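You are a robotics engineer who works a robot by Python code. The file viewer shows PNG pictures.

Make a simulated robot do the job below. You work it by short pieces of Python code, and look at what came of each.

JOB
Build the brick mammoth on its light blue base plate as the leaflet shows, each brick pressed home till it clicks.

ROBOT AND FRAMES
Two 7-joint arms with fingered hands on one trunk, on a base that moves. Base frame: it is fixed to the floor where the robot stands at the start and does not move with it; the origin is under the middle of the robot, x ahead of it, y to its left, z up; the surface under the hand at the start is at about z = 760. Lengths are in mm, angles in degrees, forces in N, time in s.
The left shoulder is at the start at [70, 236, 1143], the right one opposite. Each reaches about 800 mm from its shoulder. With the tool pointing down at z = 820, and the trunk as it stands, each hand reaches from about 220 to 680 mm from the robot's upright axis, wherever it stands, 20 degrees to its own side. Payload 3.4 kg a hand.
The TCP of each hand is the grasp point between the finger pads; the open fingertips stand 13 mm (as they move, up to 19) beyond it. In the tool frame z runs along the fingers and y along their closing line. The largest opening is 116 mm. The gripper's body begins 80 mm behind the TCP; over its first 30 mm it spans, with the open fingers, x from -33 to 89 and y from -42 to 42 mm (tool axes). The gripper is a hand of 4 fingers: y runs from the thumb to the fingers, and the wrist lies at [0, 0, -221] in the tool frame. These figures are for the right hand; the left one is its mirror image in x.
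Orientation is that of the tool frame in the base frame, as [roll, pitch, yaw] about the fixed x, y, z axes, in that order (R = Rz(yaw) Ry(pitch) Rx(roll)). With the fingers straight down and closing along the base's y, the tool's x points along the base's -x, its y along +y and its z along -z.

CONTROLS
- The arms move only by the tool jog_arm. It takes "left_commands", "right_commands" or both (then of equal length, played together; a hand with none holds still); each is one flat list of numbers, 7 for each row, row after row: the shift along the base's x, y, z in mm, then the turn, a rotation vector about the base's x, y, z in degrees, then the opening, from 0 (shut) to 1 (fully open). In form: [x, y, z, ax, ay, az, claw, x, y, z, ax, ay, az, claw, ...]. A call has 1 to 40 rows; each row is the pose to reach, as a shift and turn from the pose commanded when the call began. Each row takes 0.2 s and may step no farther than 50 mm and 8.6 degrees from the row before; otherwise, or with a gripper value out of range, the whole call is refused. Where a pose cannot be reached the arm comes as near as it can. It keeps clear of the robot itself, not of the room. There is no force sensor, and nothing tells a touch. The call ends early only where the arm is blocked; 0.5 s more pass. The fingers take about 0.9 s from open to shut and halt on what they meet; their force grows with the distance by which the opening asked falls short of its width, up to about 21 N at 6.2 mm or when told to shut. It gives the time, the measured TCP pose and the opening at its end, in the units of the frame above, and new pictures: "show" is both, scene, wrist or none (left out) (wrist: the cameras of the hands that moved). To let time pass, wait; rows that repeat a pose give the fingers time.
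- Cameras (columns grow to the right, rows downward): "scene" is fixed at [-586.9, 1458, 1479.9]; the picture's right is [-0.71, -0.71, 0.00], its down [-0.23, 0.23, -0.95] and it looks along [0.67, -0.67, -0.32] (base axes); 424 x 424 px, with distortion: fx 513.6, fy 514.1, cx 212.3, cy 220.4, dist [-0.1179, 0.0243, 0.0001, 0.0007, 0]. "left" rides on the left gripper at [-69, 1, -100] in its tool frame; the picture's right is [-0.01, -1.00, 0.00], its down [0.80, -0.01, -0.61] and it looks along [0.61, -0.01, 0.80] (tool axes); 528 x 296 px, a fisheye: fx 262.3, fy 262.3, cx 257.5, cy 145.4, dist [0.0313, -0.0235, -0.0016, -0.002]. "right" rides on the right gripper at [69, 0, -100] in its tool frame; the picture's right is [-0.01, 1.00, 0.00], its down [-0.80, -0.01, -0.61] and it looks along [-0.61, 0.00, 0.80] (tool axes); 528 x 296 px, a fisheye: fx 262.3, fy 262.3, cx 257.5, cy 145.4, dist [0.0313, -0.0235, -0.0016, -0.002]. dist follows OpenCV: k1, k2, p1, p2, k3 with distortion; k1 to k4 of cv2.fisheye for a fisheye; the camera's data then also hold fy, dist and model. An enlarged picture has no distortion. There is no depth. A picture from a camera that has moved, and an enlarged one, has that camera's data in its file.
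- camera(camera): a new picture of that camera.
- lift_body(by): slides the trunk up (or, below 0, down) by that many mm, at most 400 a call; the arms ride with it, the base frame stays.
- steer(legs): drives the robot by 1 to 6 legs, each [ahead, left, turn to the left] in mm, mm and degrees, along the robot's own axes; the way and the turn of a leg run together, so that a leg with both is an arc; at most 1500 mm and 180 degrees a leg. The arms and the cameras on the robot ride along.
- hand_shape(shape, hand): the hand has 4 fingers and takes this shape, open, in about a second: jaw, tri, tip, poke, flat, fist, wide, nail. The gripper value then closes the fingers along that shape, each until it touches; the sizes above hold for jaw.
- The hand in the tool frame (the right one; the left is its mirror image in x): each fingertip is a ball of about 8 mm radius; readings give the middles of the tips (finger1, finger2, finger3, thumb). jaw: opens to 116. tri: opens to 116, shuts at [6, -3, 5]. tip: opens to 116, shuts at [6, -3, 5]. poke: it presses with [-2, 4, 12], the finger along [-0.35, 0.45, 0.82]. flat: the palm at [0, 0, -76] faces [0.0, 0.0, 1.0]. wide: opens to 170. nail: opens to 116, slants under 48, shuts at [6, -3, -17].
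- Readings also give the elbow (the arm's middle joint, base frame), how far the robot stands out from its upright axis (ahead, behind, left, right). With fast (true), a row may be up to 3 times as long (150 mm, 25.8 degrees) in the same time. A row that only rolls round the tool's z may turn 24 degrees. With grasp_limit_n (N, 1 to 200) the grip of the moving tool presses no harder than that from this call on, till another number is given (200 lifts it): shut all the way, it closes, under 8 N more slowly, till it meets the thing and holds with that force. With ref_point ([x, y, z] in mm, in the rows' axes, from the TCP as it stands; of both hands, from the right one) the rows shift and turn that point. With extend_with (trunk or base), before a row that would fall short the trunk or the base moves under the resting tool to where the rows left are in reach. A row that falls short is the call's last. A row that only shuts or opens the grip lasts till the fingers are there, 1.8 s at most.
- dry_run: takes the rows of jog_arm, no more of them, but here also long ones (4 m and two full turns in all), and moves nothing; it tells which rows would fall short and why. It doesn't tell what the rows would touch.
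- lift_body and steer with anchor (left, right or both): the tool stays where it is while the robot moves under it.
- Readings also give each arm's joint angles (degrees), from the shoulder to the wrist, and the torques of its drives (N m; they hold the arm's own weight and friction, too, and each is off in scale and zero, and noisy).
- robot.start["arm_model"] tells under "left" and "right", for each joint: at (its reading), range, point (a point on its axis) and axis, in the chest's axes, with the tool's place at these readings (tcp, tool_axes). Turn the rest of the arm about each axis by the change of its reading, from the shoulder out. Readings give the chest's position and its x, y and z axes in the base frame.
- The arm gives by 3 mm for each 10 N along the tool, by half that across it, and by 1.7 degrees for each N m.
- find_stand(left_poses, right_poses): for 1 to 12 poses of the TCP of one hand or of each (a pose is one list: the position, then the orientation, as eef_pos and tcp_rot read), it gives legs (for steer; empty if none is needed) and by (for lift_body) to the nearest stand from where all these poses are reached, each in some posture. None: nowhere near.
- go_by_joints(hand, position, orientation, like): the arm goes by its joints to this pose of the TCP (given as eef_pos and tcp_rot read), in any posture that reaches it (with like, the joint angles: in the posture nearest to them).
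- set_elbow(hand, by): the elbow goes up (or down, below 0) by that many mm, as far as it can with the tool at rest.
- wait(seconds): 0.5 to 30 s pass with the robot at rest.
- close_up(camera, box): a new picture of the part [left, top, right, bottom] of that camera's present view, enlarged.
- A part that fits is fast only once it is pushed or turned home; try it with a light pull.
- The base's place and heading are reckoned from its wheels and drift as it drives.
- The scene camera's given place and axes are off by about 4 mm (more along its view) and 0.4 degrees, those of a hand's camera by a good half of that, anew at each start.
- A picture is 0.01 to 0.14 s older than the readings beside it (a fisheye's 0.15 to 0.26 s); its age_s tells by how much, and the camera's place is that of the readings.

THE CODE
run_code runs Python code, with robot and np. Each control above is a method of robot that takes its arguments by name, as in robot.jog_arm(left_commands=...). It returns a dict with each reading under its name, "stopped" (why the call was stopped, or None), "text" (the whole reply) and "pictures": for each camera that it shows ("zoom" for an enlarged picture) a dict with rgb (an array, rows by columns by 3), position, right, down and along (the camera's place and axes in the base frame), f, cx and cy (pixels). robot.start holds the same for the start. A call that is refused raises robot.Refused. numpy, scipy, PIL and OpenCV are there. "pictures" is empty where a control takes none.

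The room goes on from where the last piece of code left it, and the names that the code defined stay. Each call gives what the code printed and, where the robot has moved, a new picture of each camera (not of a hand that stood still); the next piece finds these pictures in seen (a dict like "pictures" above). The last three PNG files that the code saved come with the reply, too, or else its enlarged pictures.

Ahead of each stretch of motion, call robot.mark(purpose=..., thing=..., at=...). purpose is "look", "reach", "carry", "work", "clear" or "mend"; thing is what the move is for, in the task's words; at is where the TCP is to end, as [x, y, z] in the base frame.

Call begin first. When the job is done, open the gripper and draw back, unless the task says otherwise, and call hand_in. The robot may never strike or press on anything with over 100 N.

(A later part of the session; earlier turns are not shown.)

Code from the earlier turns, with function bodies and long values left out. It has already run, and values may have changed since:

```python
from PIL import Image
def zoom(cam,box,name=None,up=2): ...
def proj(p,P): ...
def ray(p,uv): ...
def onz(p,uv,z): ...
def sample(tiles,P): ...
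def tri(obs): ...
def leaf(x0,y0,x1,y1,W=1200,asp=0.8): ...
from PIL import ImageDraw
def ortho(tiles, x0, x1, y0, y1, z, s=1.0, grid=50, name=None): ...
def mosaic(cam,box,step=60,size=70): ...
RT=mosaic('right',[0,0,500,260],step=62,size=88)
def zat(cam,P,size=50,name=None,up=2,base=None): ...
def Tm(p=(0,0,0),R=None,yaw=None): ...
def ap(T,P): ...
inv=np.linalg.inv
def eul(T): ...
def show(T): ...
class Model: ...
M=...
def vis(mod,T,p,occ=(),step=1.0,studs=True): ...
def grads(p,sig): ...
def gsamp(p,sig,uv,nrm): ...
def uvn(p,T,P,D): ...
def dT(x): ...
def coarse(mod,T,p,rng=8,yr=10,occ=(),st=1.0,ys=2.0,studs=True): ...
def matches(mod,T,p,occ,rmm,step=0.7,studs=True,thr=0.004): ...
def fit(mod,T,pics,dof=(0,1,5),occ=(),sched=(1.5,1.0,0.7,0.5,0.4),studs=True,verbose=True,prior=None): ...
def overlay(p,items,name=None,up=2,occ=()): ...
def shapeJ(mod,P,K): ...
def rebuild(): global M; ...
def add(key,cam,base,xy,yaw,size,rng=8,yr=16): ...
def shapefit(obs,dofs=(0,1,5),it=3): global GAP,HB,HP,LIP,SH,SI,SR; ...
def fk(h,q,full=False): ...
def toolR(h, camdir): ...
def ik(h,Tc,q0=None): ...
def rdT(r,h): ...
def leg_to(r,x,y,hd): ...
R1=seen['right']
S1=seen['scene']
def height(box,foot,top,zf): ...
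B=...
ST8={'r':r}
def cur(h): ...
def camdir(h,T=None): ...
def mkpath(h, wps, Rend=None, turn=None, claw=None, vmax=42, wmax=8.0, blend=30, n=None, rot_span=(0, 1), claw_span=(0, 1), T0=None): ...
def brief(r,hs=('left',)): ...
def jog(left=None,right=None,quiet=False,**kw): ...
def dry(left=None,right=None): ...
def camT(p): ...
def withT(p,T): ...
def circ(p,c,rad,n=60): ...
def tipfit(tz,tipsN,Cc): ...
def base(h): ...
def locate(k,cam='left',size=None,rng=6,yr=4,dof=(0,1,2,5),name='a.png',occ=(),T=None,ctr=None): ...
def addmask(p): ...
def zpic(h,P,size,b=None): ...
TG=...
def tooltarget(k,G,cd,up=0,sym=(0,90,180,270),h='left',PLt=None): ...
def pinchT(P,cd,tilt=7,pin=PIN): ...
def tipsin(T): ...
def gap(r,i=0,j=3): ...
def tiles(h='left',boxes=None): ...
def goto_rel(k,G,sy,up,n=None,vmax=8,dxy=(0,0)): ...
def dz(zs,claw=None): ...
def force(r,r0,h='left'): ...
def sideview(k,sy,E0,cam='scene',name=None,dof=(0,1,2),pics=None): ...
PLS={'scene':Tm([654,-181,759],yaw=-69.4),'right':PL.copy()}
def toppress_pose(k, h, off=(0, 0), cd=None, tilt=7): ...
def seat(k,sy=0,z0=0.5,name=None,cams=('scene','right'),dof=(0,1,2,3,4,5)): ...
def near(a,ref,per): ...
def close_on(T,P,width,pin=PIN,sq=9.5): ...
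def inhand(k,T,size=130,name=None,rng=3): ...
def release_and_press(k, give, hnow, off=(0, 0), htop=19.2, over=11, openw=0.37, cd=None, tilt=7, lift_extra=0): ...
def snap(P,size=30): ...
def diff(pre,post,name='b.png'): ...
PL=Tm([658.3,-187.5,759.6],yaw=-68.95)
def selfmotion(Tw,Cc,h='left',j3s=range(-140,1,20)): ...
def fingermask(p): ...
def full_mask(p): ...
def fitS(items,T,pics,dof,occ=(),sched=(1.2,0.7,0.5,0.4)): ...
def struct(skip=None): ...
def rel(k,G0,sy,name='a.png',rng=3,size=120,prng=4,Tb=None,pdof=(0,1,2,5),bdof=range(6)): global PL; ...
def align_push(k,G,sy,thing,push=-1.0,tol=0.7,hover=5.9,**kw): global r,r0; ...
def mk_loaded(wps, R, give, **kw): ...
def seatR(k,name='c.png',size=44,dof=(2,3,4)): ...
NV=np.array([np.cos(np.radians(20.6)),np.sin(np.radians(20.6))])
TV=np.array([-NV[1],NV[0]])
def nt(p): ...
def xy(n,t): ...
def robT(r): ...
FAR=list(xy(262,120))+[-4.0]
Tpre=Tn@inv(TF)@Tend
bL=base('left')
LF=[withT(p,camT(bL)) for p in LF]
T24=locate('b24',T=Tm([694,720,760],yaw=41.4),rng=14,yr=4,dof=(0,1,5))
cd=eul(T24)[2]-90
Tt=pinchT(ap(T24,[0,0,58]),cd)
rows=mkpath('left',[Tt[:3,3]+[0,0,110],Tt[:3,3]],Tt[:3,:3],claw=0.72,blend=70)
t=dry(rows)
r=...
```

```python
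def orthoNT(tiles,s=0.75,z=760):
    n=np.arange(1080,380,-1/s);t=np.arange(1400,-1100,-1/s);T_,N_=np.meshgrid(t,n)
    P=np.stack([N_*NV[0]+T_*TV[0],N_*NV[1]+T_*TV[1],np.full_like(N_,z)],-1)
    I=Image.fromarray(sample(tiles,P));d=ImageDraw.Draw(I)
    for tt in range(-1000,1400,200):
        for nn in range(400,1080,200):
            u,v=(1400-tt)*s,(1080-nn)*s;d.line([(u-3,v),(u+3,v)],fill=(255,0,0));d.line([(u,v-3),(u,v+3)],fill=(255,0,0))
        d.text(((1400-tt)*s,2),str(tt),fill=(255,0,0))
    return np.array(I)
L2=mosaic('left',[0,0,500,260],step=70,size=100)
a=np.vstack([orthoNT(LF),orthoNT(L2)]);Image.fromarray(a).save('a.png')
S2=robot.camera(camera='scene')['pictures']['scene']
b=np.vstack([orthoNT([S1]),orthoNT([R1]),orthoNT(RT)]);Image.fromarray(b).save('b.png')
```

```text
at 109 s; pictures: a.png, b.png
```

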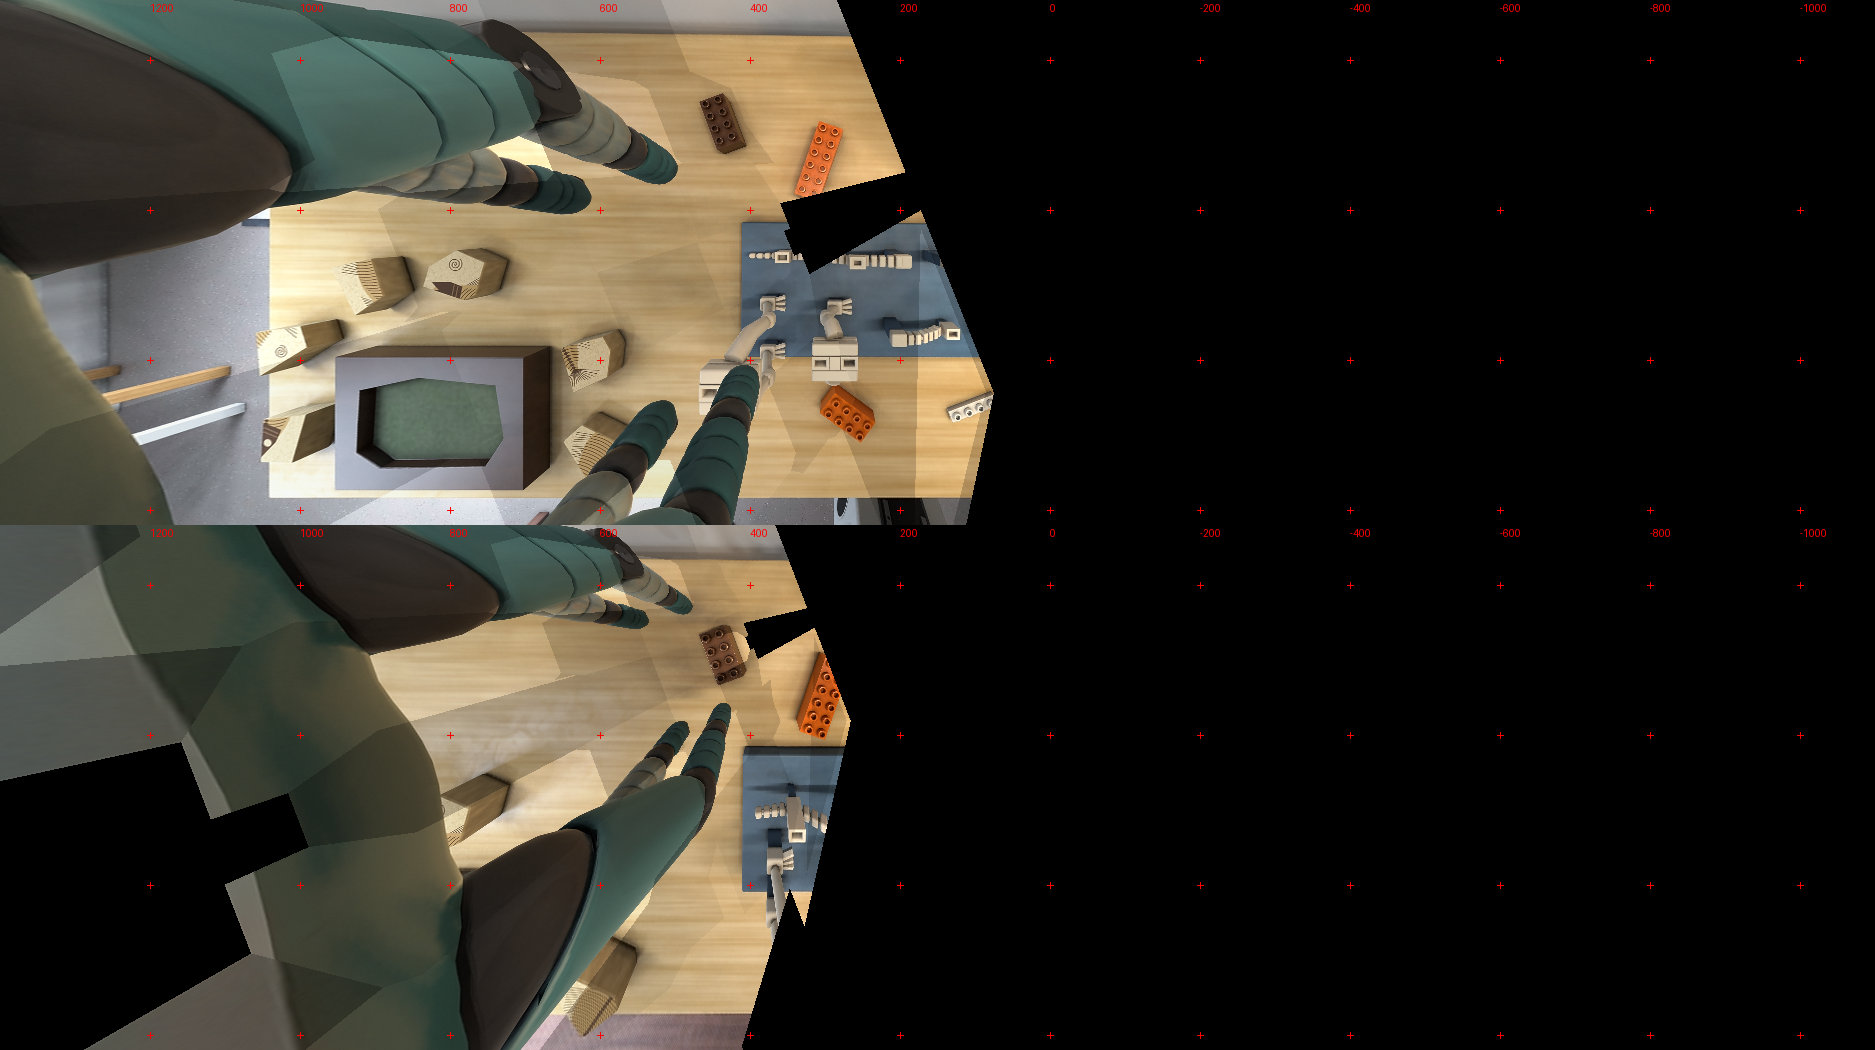

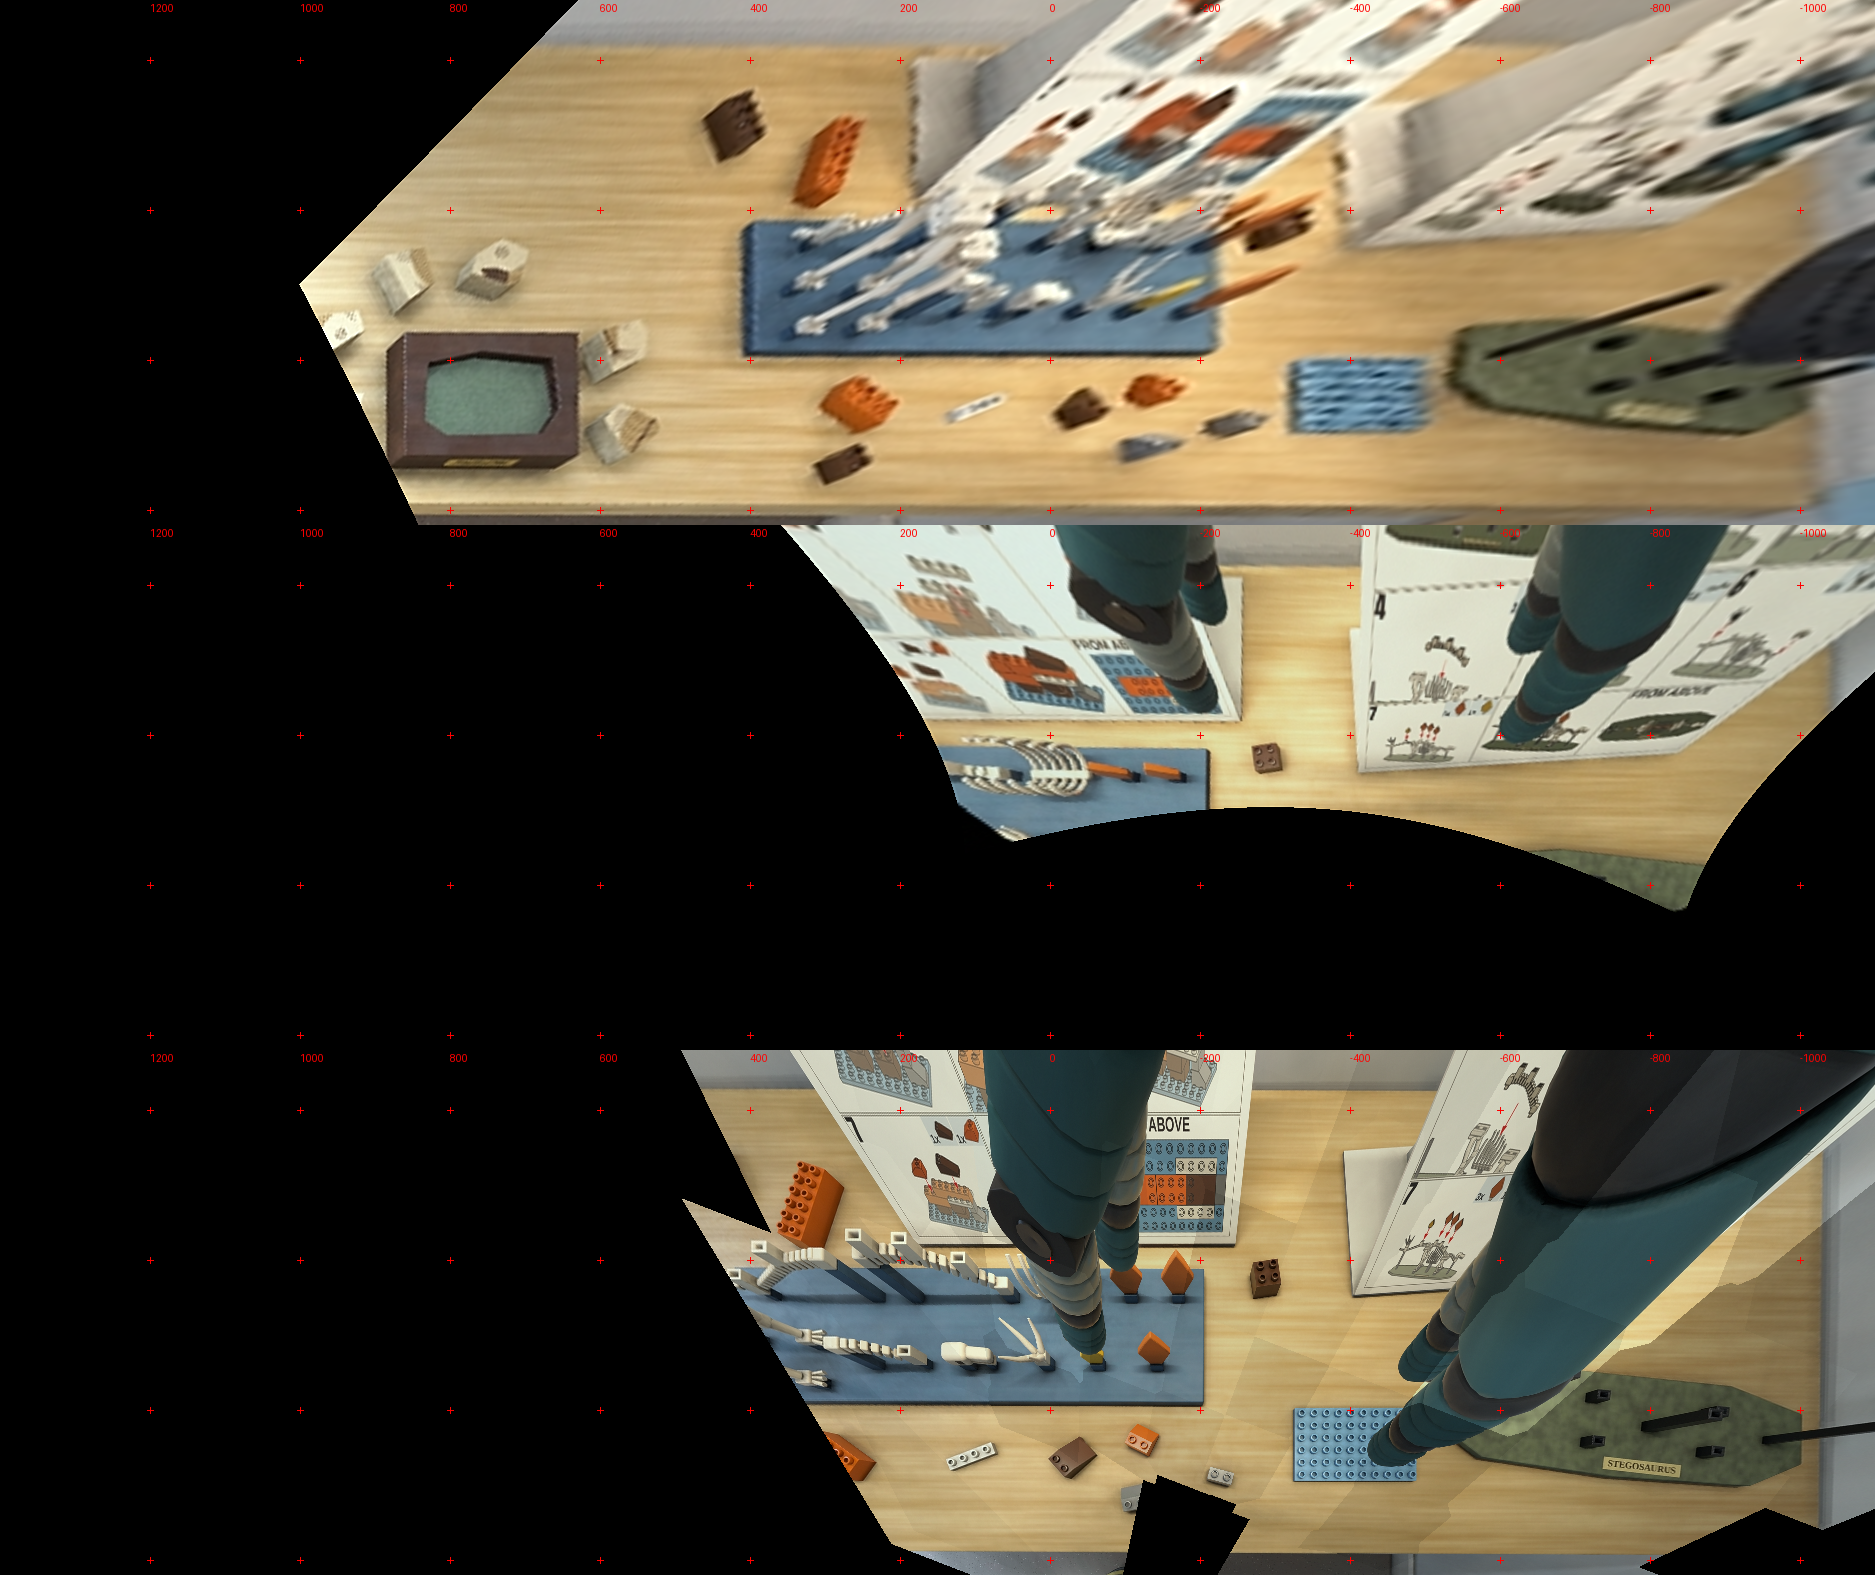

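```python
T24=locate('b24',T=T24,rng=5,yr=3,name=None);print(show(inv(cur('left'))@T24))
Tt=pinchT(ap(T24,[0,0,12.5]),eul(T24)[2]-90)
r=jog(mkpath('left',[Tt[:3,3]+[0,0,24],Tt[:3,3]],Tt[:3,:3],claw=0.64,vmax=20,blend=10))
```

```text
fit ([700.5, 720.83, 758.59], [0.0, 0.0, 41.19]) n 933 med px 0.27
([-25.75, -3.75, 58.92], [173.0, 0.1, 90.01])
left [687.2, 736.4, 780.8] [-179.9, -7.0, 131.2] w 73.7 q [54.5, 69.2, -67.3, 65.3, -101.9, 79.7, -139.3] tips [[-18.8, 44.3, 4.7], [19.0, 43.8, 5.4], [18.9, -44.0, 5.0], [-18.0, -45.0, 4.8]]
t 110.0 stopped None chest [206.4, 209.0, 1143.8]
at 110 s; pictures: scene, left, 654_zoom.png
```

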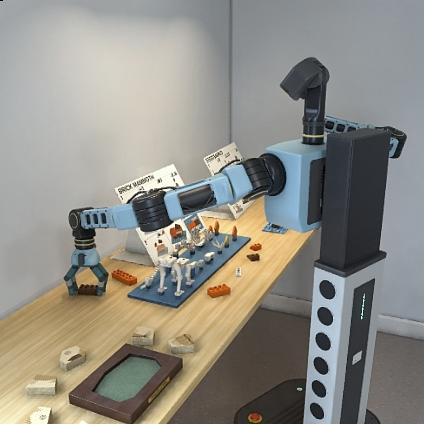

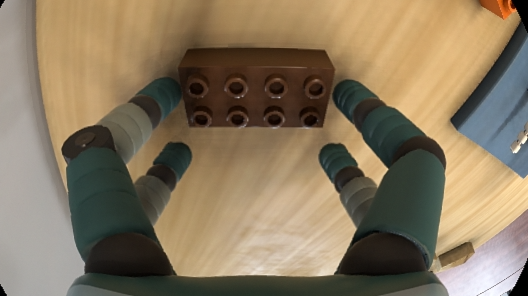

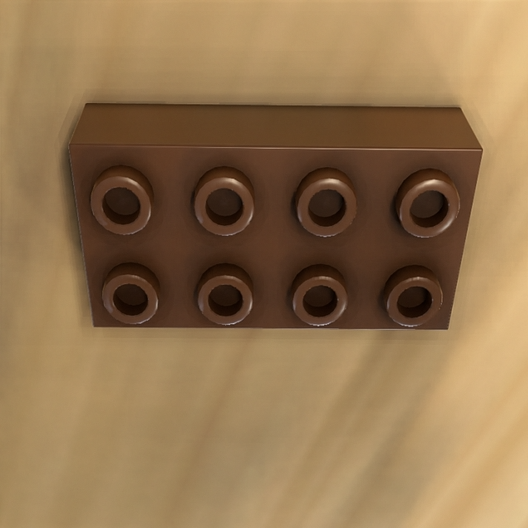

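```python
T24=locate('b24',T=T24,rng=3,yr=2,size=190,name=None);tipsin(T24)
r=close_on(T24,[0,0,12.8],63.6)
robot.mark(purpose='carry',thing='brown 2x4 brick',at=list(ap(PL,[16-19,0,44])))
if gap(r)>66:
    r=jog(dz([4,12,22]));G=inhand('b24',Tm([0,0,22])@T24,size=190,name='a.png')
```

```text
fit ([699.48, 722.27, 759.64], [0.0, 0.0, 41.19]) n 911 med px 0.28
tips in brick frame [[44.4, 0.6, 14.1], [43.9, 38.2, 18.0], [-43.9, 38.1, 18.6], [-44.9, 1.4, 14.3]] pinch [ 0.1  0.4 14.4]
left [687.1, 735.6, 780.3] [-179.9, -6.9, 131.2] w 57.6 q [54.5, 69.2, -67.3, 65.3, -101.9, 79.6, -139.2] tips [[-19.1, 38.7, 5.5], [18.7, 34.0, 3.8], [18.7, -33.6, 5.4], [-17.5, -38.2, 3.9]]
t 111.7 stopped None chest [206.4, 209.0, 1143.8]
left [687.2, 735.1, 801.7] [-180.0, -6.9, 131.2] w 55.6 q [56.1, 71.0, -66.4, 68.0, -101.8, 82.4, -138.6] tips [[-19.1, 38.7, 5.1], [20.0, 31.7, 4.7], [19.1, -31.8, 4.3], [-17.9, -37.1, 5.2]]
t 112.9 stopped None chest [206.4, 209.0, 1143.8]
fit ([700.19, 722.1, 781.51], [0.29, -0.1, 41.1]) n 865 med px 0.23
G ([-20.63, 1.21, 17.84], [173.39, 0.11, 90.09])
tips in brick frame [[37.5, 0.1, 12.8], [30.5, 38.9, 17.7], [-33.0, 37.9, 18.1], [-38.3, 1.2, 12.9]] pinch [-1.2  0.1 13.4]
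at 113 s; pictures: scene, left, a.png
```

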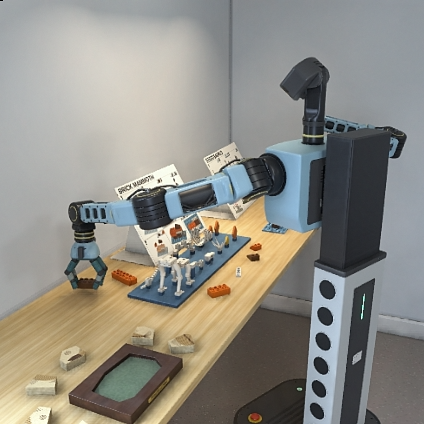

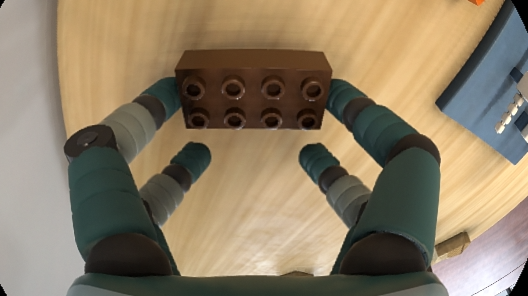

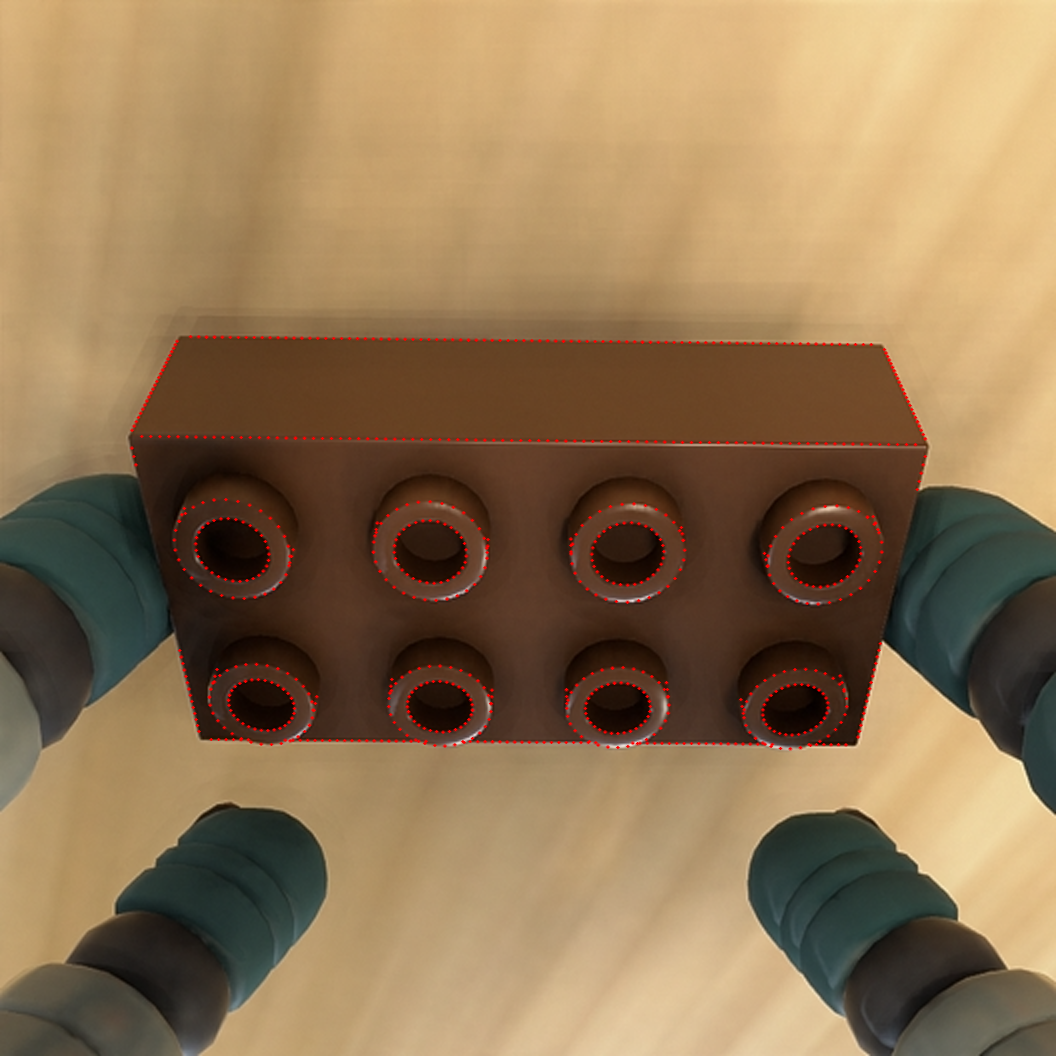

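```python
p0=cur('left')[:3,3];Tt=pinchT([p0[0]-15,p0[1]-40,965],-67)
rows=mkpath('left',[p0+[0,0,70],Tt[:3,3]],Tt[:3,:3],blend=50)
t=dry(rows)
if t.startswith('every row'):r=jog(rows)
zoom('left',[190,160,320,290],'a.png');
L3=mosaic('left',[100,130,400,260],step=70,size=100);Image.fromarray(orthoNT(L3)[:,:900]).save('b.png')
```

```text
every row is in reach
left fingertips at the last pose, as now bent (base frame): [[707.0, 710.0, 965.0], [686.0, 742.0, 970.0], [627.0, 717.0, 971.0], [637.0, 681.0, 965.0]]
left [665.1, 711.0, 972.3] [-179.7, -7.3, 112.9] w 53.4 q [69.0, 81.0, -57.4, 86.9, -100.2, 105.4, -150.0] tips [[-19.1, 38.7, 5.1], [19.1, 28.9, 3.2], [18.9, -28.6, 3.6], [-17.9, -37.1, 5.2]]
t 114.7 stopped None chest [206.3, 209.1, 1143.8]
at 115 s; pictures: scene, left, a.png, b.png
```

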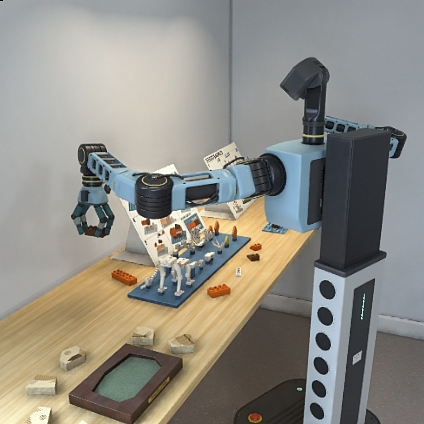

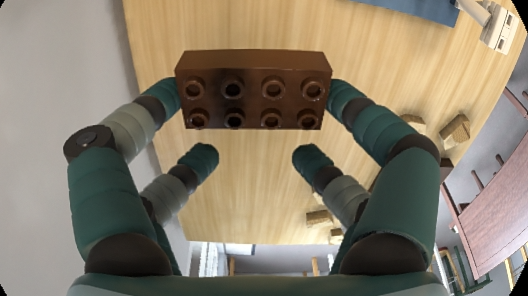

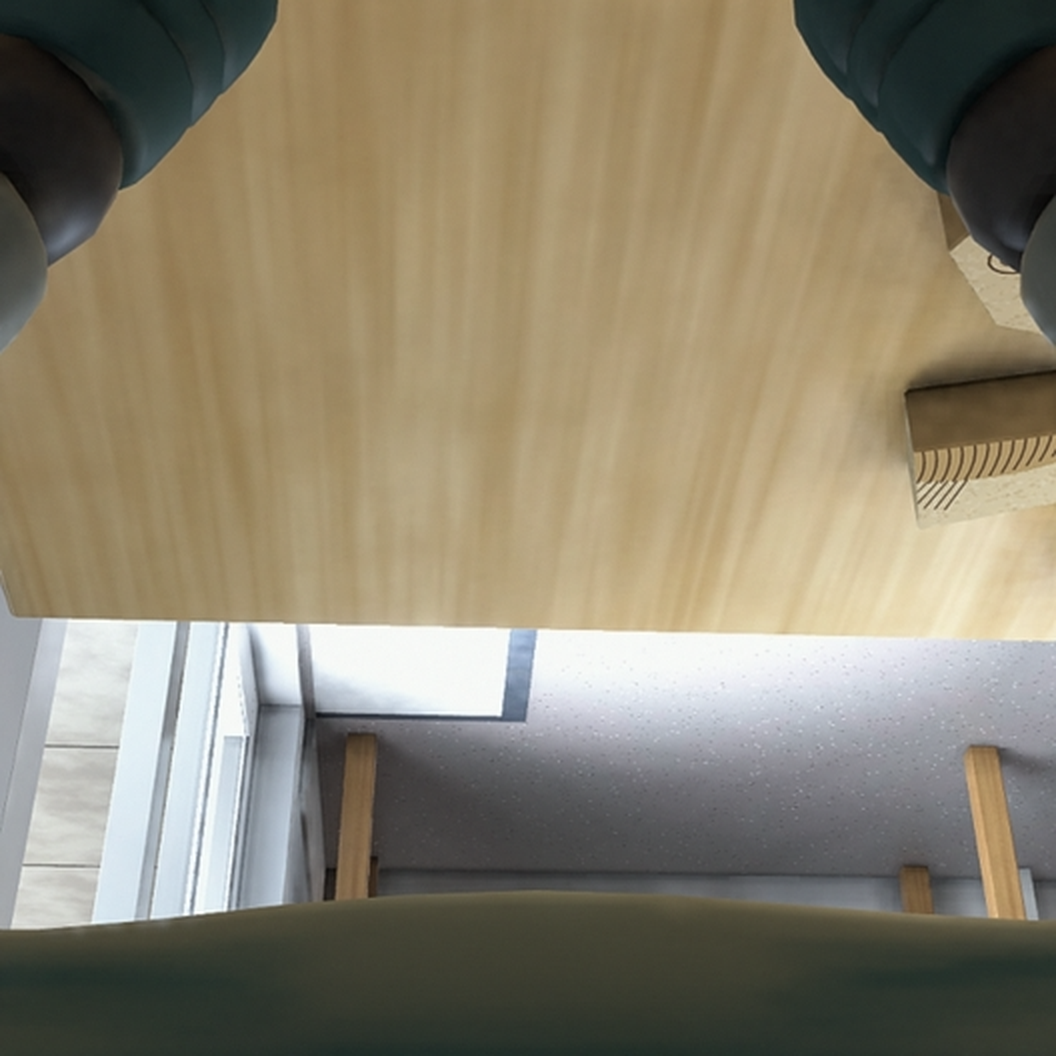

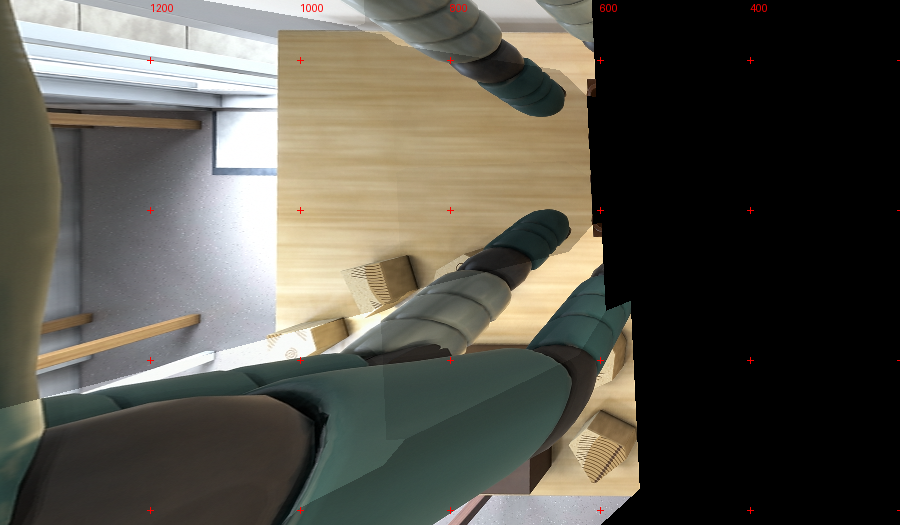

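```python
HOME=(268,-254,15)
r=robot.steer(legs=[leg_to(r,*HOME)]);ST8['r']=r;brief(r,('left','right'));print(r['robot x, y, heading'])
```

```text
left [551.7, 367.9, 973.4] [-179.7, -7.2, 131.2] w 55.0 q [69.0, 80.9, -57.4, 86.9, -100.2, 105.5, -149.9] tips [[-19.1, 38.7, 5.1], [18.8, 32.0, 4.8], [18.9, -32.1, 4.8], [-17.9, -37.1, 5.2]]
right [680.9, -507.8, 1002.3] [179.8, 0.3, -70.7] w 115.5 q [87.9, 92.5, -71.2, 129.5, -78.9, 102.5, 33.3] tips [[18.9, 66.9, 5.0], [-19.5, 65.5, 5.4], [-19.5, -65.9, 5.0], [20.3, -66.2, 4.8]]
t 118.2 stopped None chest [272.3, -252.5, 1143.5]
[269.6, -256.2, 14.4]
at 118 s; pictures: scene, right, left
```

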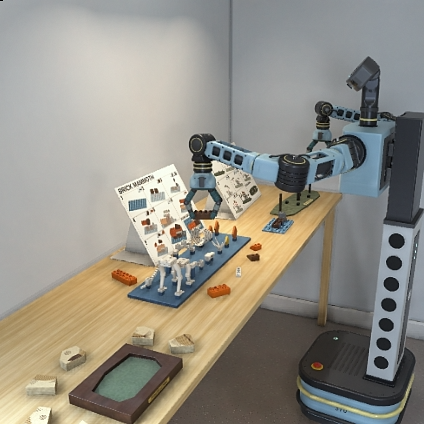

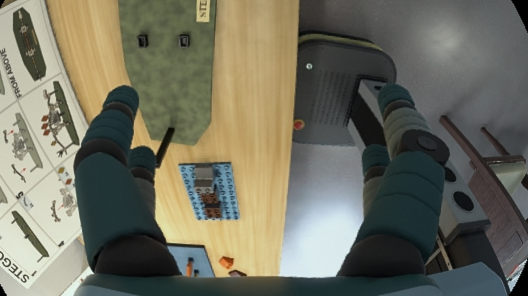

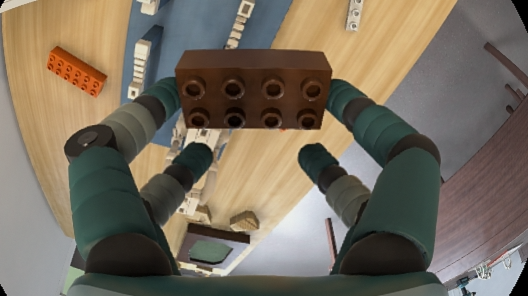

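```python
bR=robot.camera(camera='right')['pictures']['right']
p=addmask(zat('right',ap(PL,[0,0,15]),110,base=bR));it_=struct()
P0=Tm(PLS['right'][:3,3],yaw=-68.6);P_=coarse(M['plate'],P0,p,7,2,[(m2,P0@L) for m2,L in it_[1:]],ys=1.0)
P_,n,e=fitS(it_,P_,[p],(0,1,2,5));print(show(P_),e,show(PLS['right']),show(PL))
overlay(p,[(m2,P_@L) for m2,L in it_],'a.png');PRn=P_
R2=mosaic('right',[0,0,200,200],step=60,size=90);Image.fromarray(orthoNT(R2)[:,1100:]).save('b.png')
zoom('right',[0,0,110,110],'c.png');
```

```text
([666.05, -184.39, 759.25], [0.0, 0.0, -68.19]) 0.4186233320373201 ([661.83, -185.18, 760.2], [-0.16, 0.0, -68.25]) ([662.0, -184.0, 759.61], [-0.12, -0.1, -68.38])
at 118 s; pictures: a.png, b.png, c.png
```

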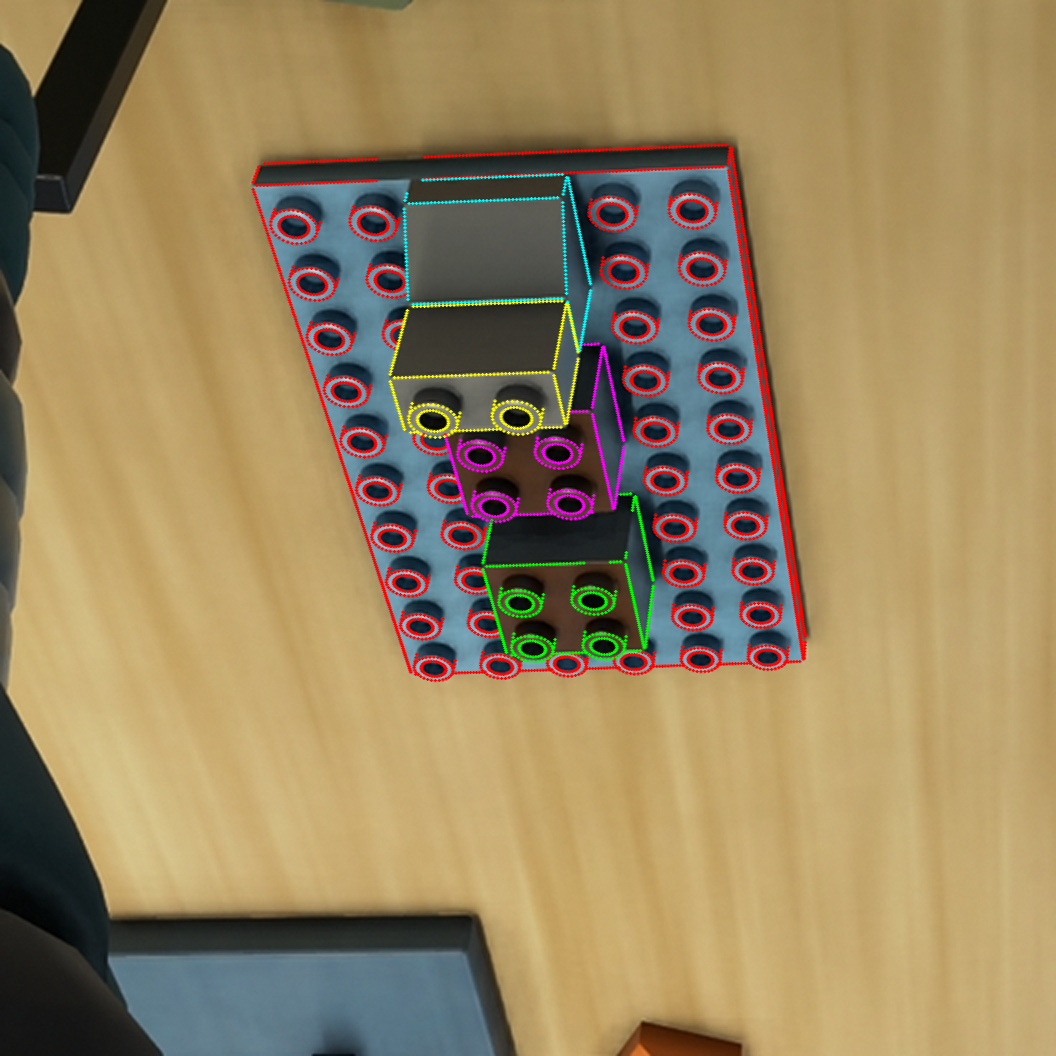

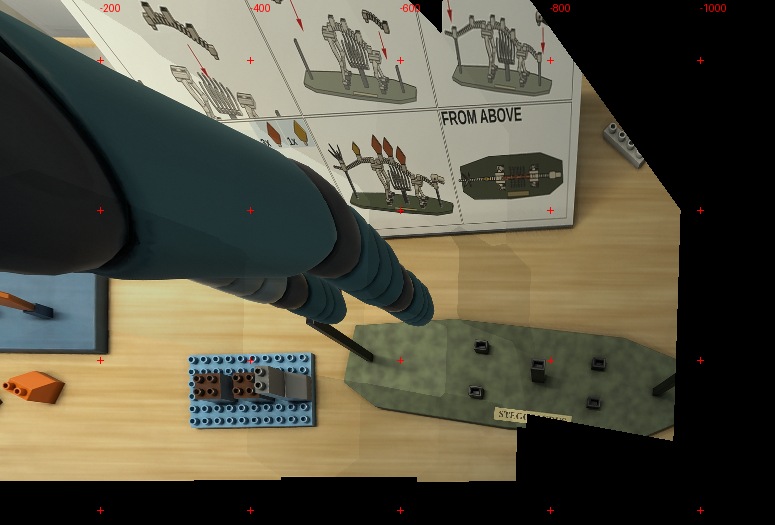

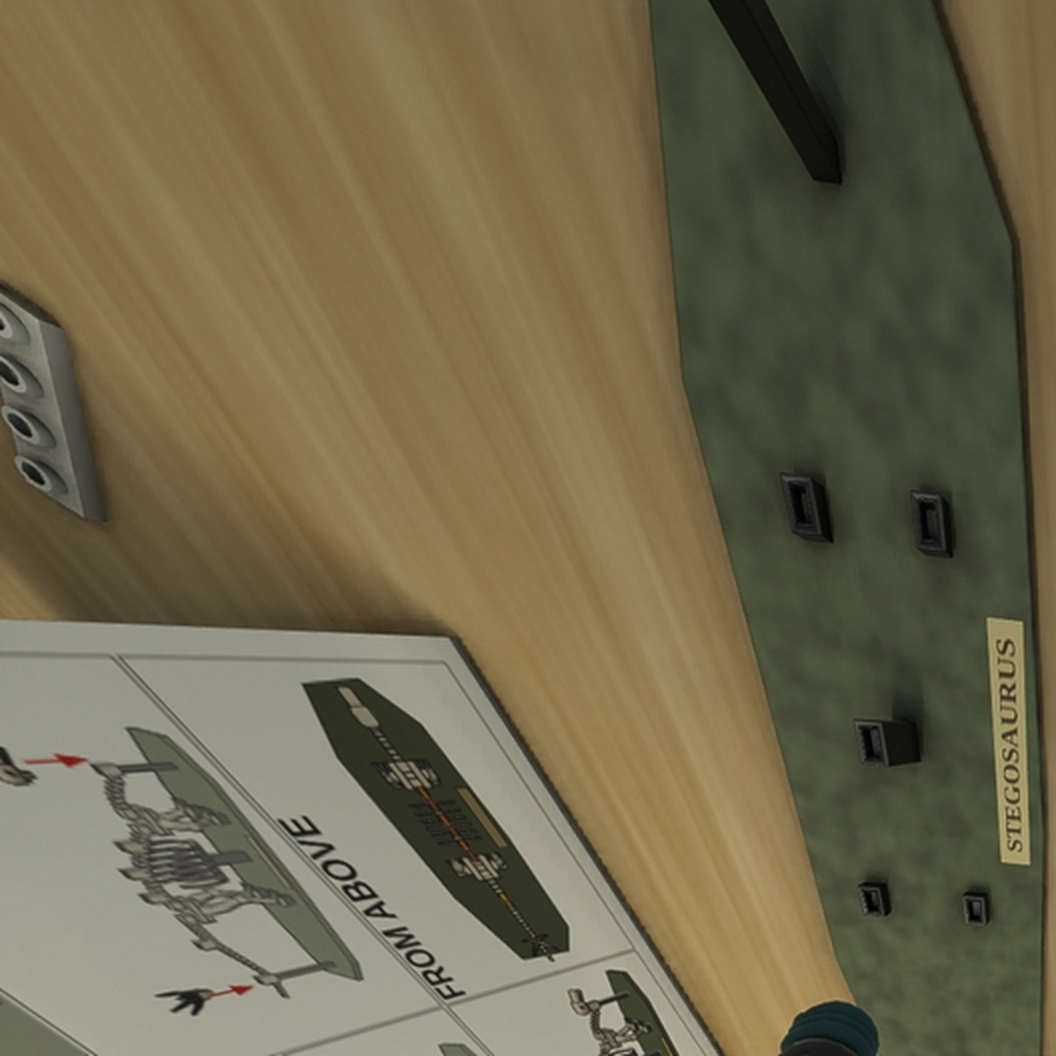

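```python
pw=zoom('right',[0,0,110,110])
c=xy(887,-900);Tw=coarse(M['p14'],Tm([c[0],c[1],759],yaw=66.6),pw,10,10);Tw=fit(M['p14'],Tw,pw);print(nt(Tw[:3,3]));B['w2']=['p14',Tw]
PLS['right']=PRn;PL=Tm([666,-184,759.6],yaw=-68.3)
G=inhand('b24',cur('left')@G,size=190)
Tt,sy=tooltarget('b24',G,-69,up=14,sym=(0,180));print(show(Tt),sy,camdir('left',Tt))
rows=mkpath('left',[[575,150,940],[640,-110,880],Tt[:3,3]+[0,0,45],Tt[:3,3]],Tt[:3,:3],blend=70,vmax=46,rot_span=(0,0.8))
print(len(rows));t=dry(rows)
if t.startswith('every row'):r=jog(rows)
```

```text
fit ([1142.42, -530.44, 759.0], [0.0, 0.0, 68.15]) n 375 med px 0.41
[ 883. -898.]
fit ([564.57, 354.85, 953.12], [0.66, 0.37, 41.14]) n 863 med px 0.25
G ([-20.69, 1.18, 17.82], [173.46, -0.05, 90.11])
tips in brick frame [[37.5, 0.2, 12.9], [30.7, 37.8, 17.5], [-33.4, 37.8, 17.4], [-38.3, 1.3, 12.8]] pinch [-1.2  0.2 13.4]
([663.92, -182.11, 819.26], [179.93, -6.54, 111.81]) 0 -68.19069230161551
17
every row is in reach
left fingertips at the last pose, as now bent (base frame): [[706.0, -185.0, 812.0], [686.0, -153.0, 816.0], [626.0, -177.0, 816.0], [635.0, -213.0, 812.0]]
left [661.9, -182.2, 819.2] [179.8, -6.4, 111.9] w 52.9 q [71.3, 7.9, -89.1, 90.2, -108.8, 94.8, -90.0] tips [[-19.1, 38.7, 5.1], [18.8, 27.5, 2.4], [19.0, -27.8, 4.7], [-18.4, -35.6, 5.1]]
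t 123.1 stopped None chest [272.4, -253.7, 1145.9]
at 123 s; pictures: scene, left, 699_zoom.png, 701_zoom.png
```

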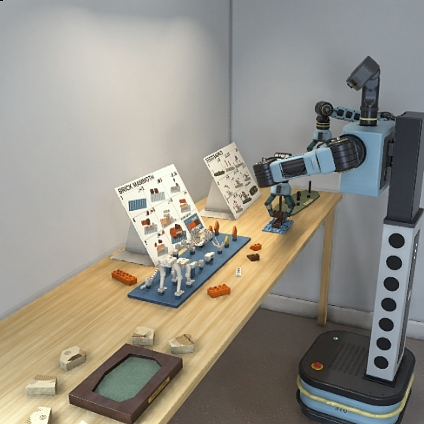

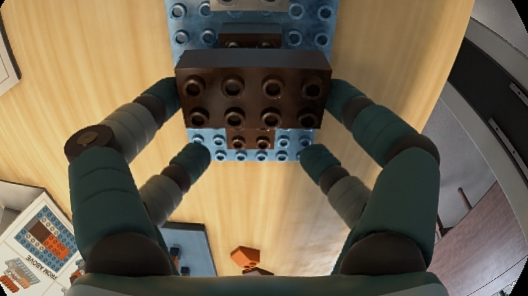

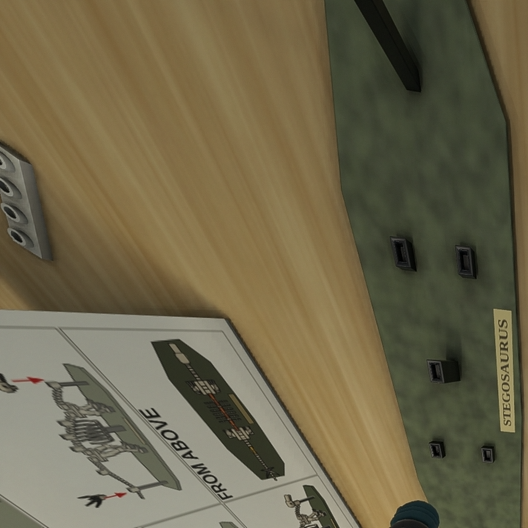

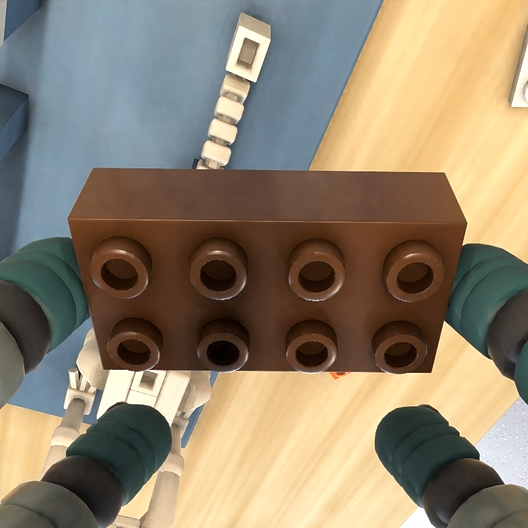

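```python
G,E=rel('b24',G,sy,size=190,prng=6)
```

```text
plate ([666.99, -185.94, 760.23], [-0.12, -0.1, -68.25]) 1905 0.59
G ([-20.82, 1.39, 17.89], [173.44, 0.24, 90.15])
brick vs target (plate axes) ([-2.6, -1.92, 13.24], [0.54, -0.05, -0.05])
at 123 s; pictures: a.png
```

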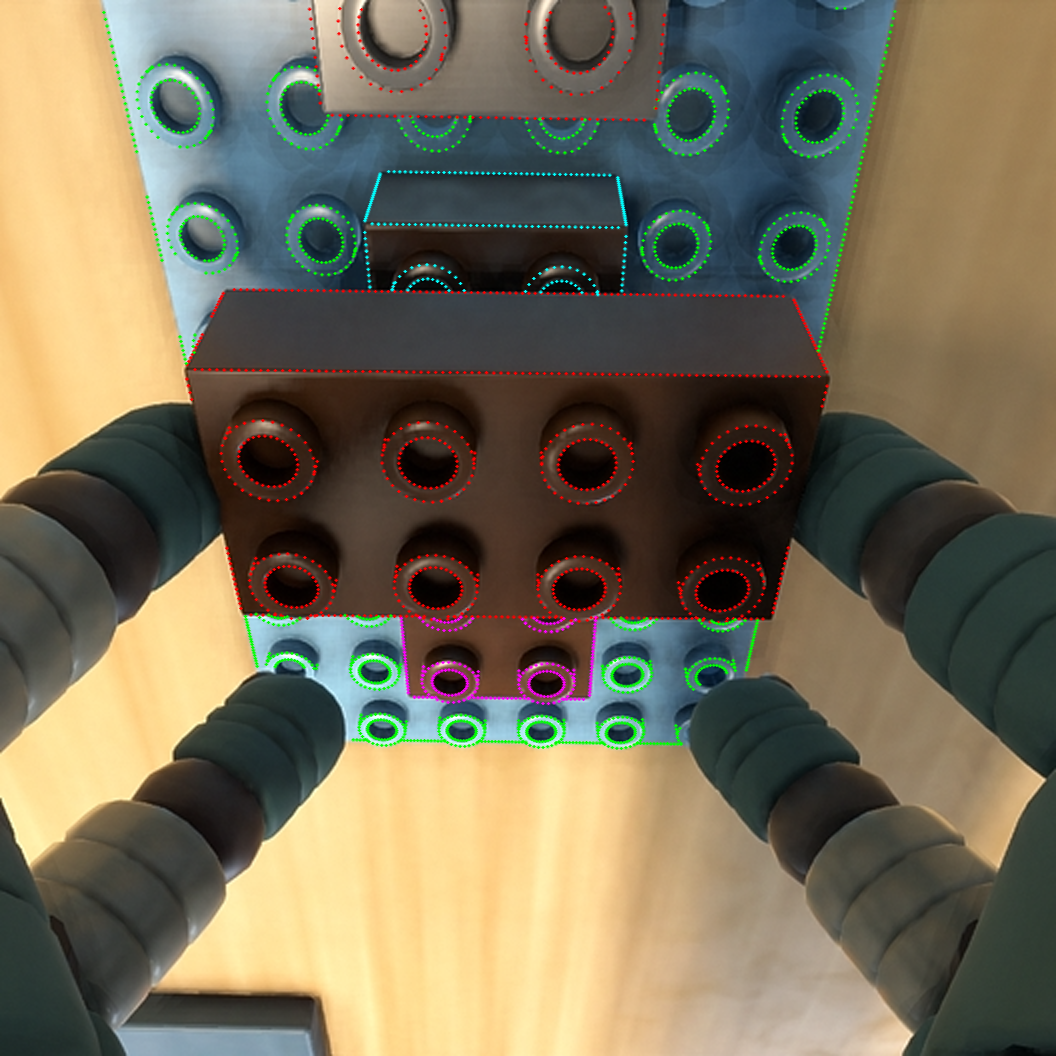

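```python
G,E=rel('b24',G,sy,size=190,prng=0,pdof=range(6),name=None)
pg=zpic('left',ap(PL,[56,0,45]),90);print(show(inv(PL@TG['g12'])@fit(M['b12'],PL@TG['g12'],pg,dof=(0,1,2,5),verbose=False)))
overlay(pg,[(m2,PL@L) for m2,L in struct()],'b.png');
```

```text
plate ([666.97, -185.84, 760.07], [0.18, 0.04, -68.3]) 1936 0.45
G ([-20.82, 1.39, 17.89], [173.45, 0.23, 90.15])
brick vs target (plate axes) ([-2.59, -1.73, 13.45], [0.23, -0.19, 0.0])
([0.15, 0.01, 1.16], [-0.0, 0.0, -0.07])
at 123 s; pictures: b.png
```

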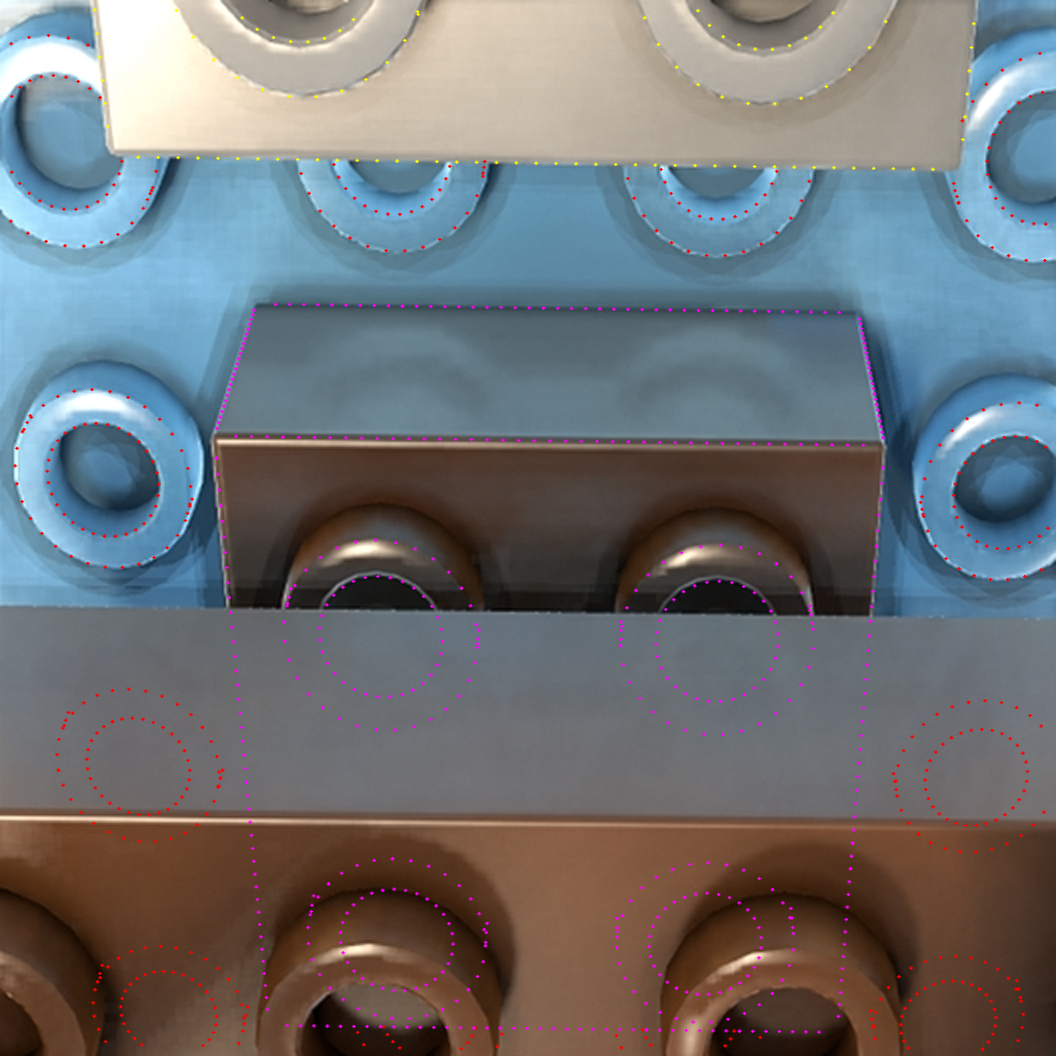

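```python
G,E,give=align_push('b24',G,sy,'brown 2x4 brick',push=-2.0,size=190,pdof=range(6),prng=3)
```

```text
plate ([666.17, -185.36, 759.94], [0.17, 0.02, -68.3]) 2168 0.41
G ([-20.86, 1.07, 17.42], [173.42, 0.06, 90.17])
brick vs target (plate axes) ([1.1, 1.02, 7.43], [0.07, -0.19, 0.01])
plate ([666.47, -186.0, 759.98], [0.1, 0.11, -68.26]) 2184 0.42
G ([-20.83, 1.28, 17.96], [173.49, 0.14, 90.15])
brick vs target (plate axes) ([0.1, 0.38, 4.58], [-0.08, 0.37, 0.01])
left [665.0, -183.8, 804.6] [179.8, -6.3, 112.0] w 52.1 q [70.3, 7.1, -90.1, 87.9, -109.8, 93.0, -91.0] tips [[-19.6, 38.4, 4.4], [18.3, 26.5, 3.7], [19.0, -27.2, 4.6], [-18.0, -35.5, 4.8]]
t 126.3 stopped None chest [271.8, -254.2, 1145.5]
F (array([0.2, 0. , 6.5]), 6.6)
plate ([667.01, -185.72, 758.83], [0.17, 0.09, -68.0]) 2088 0.42
G ([-20.17, 1.15, 14.72], [173.88, 0.13, 89.96])
brick vs target (plate axes) ([-0.14, 0.13, 3.35], [0.17, 0.1, 0.01])
give 1.9629671172978078
at 126 s; pictures: scene, left, a.png
```

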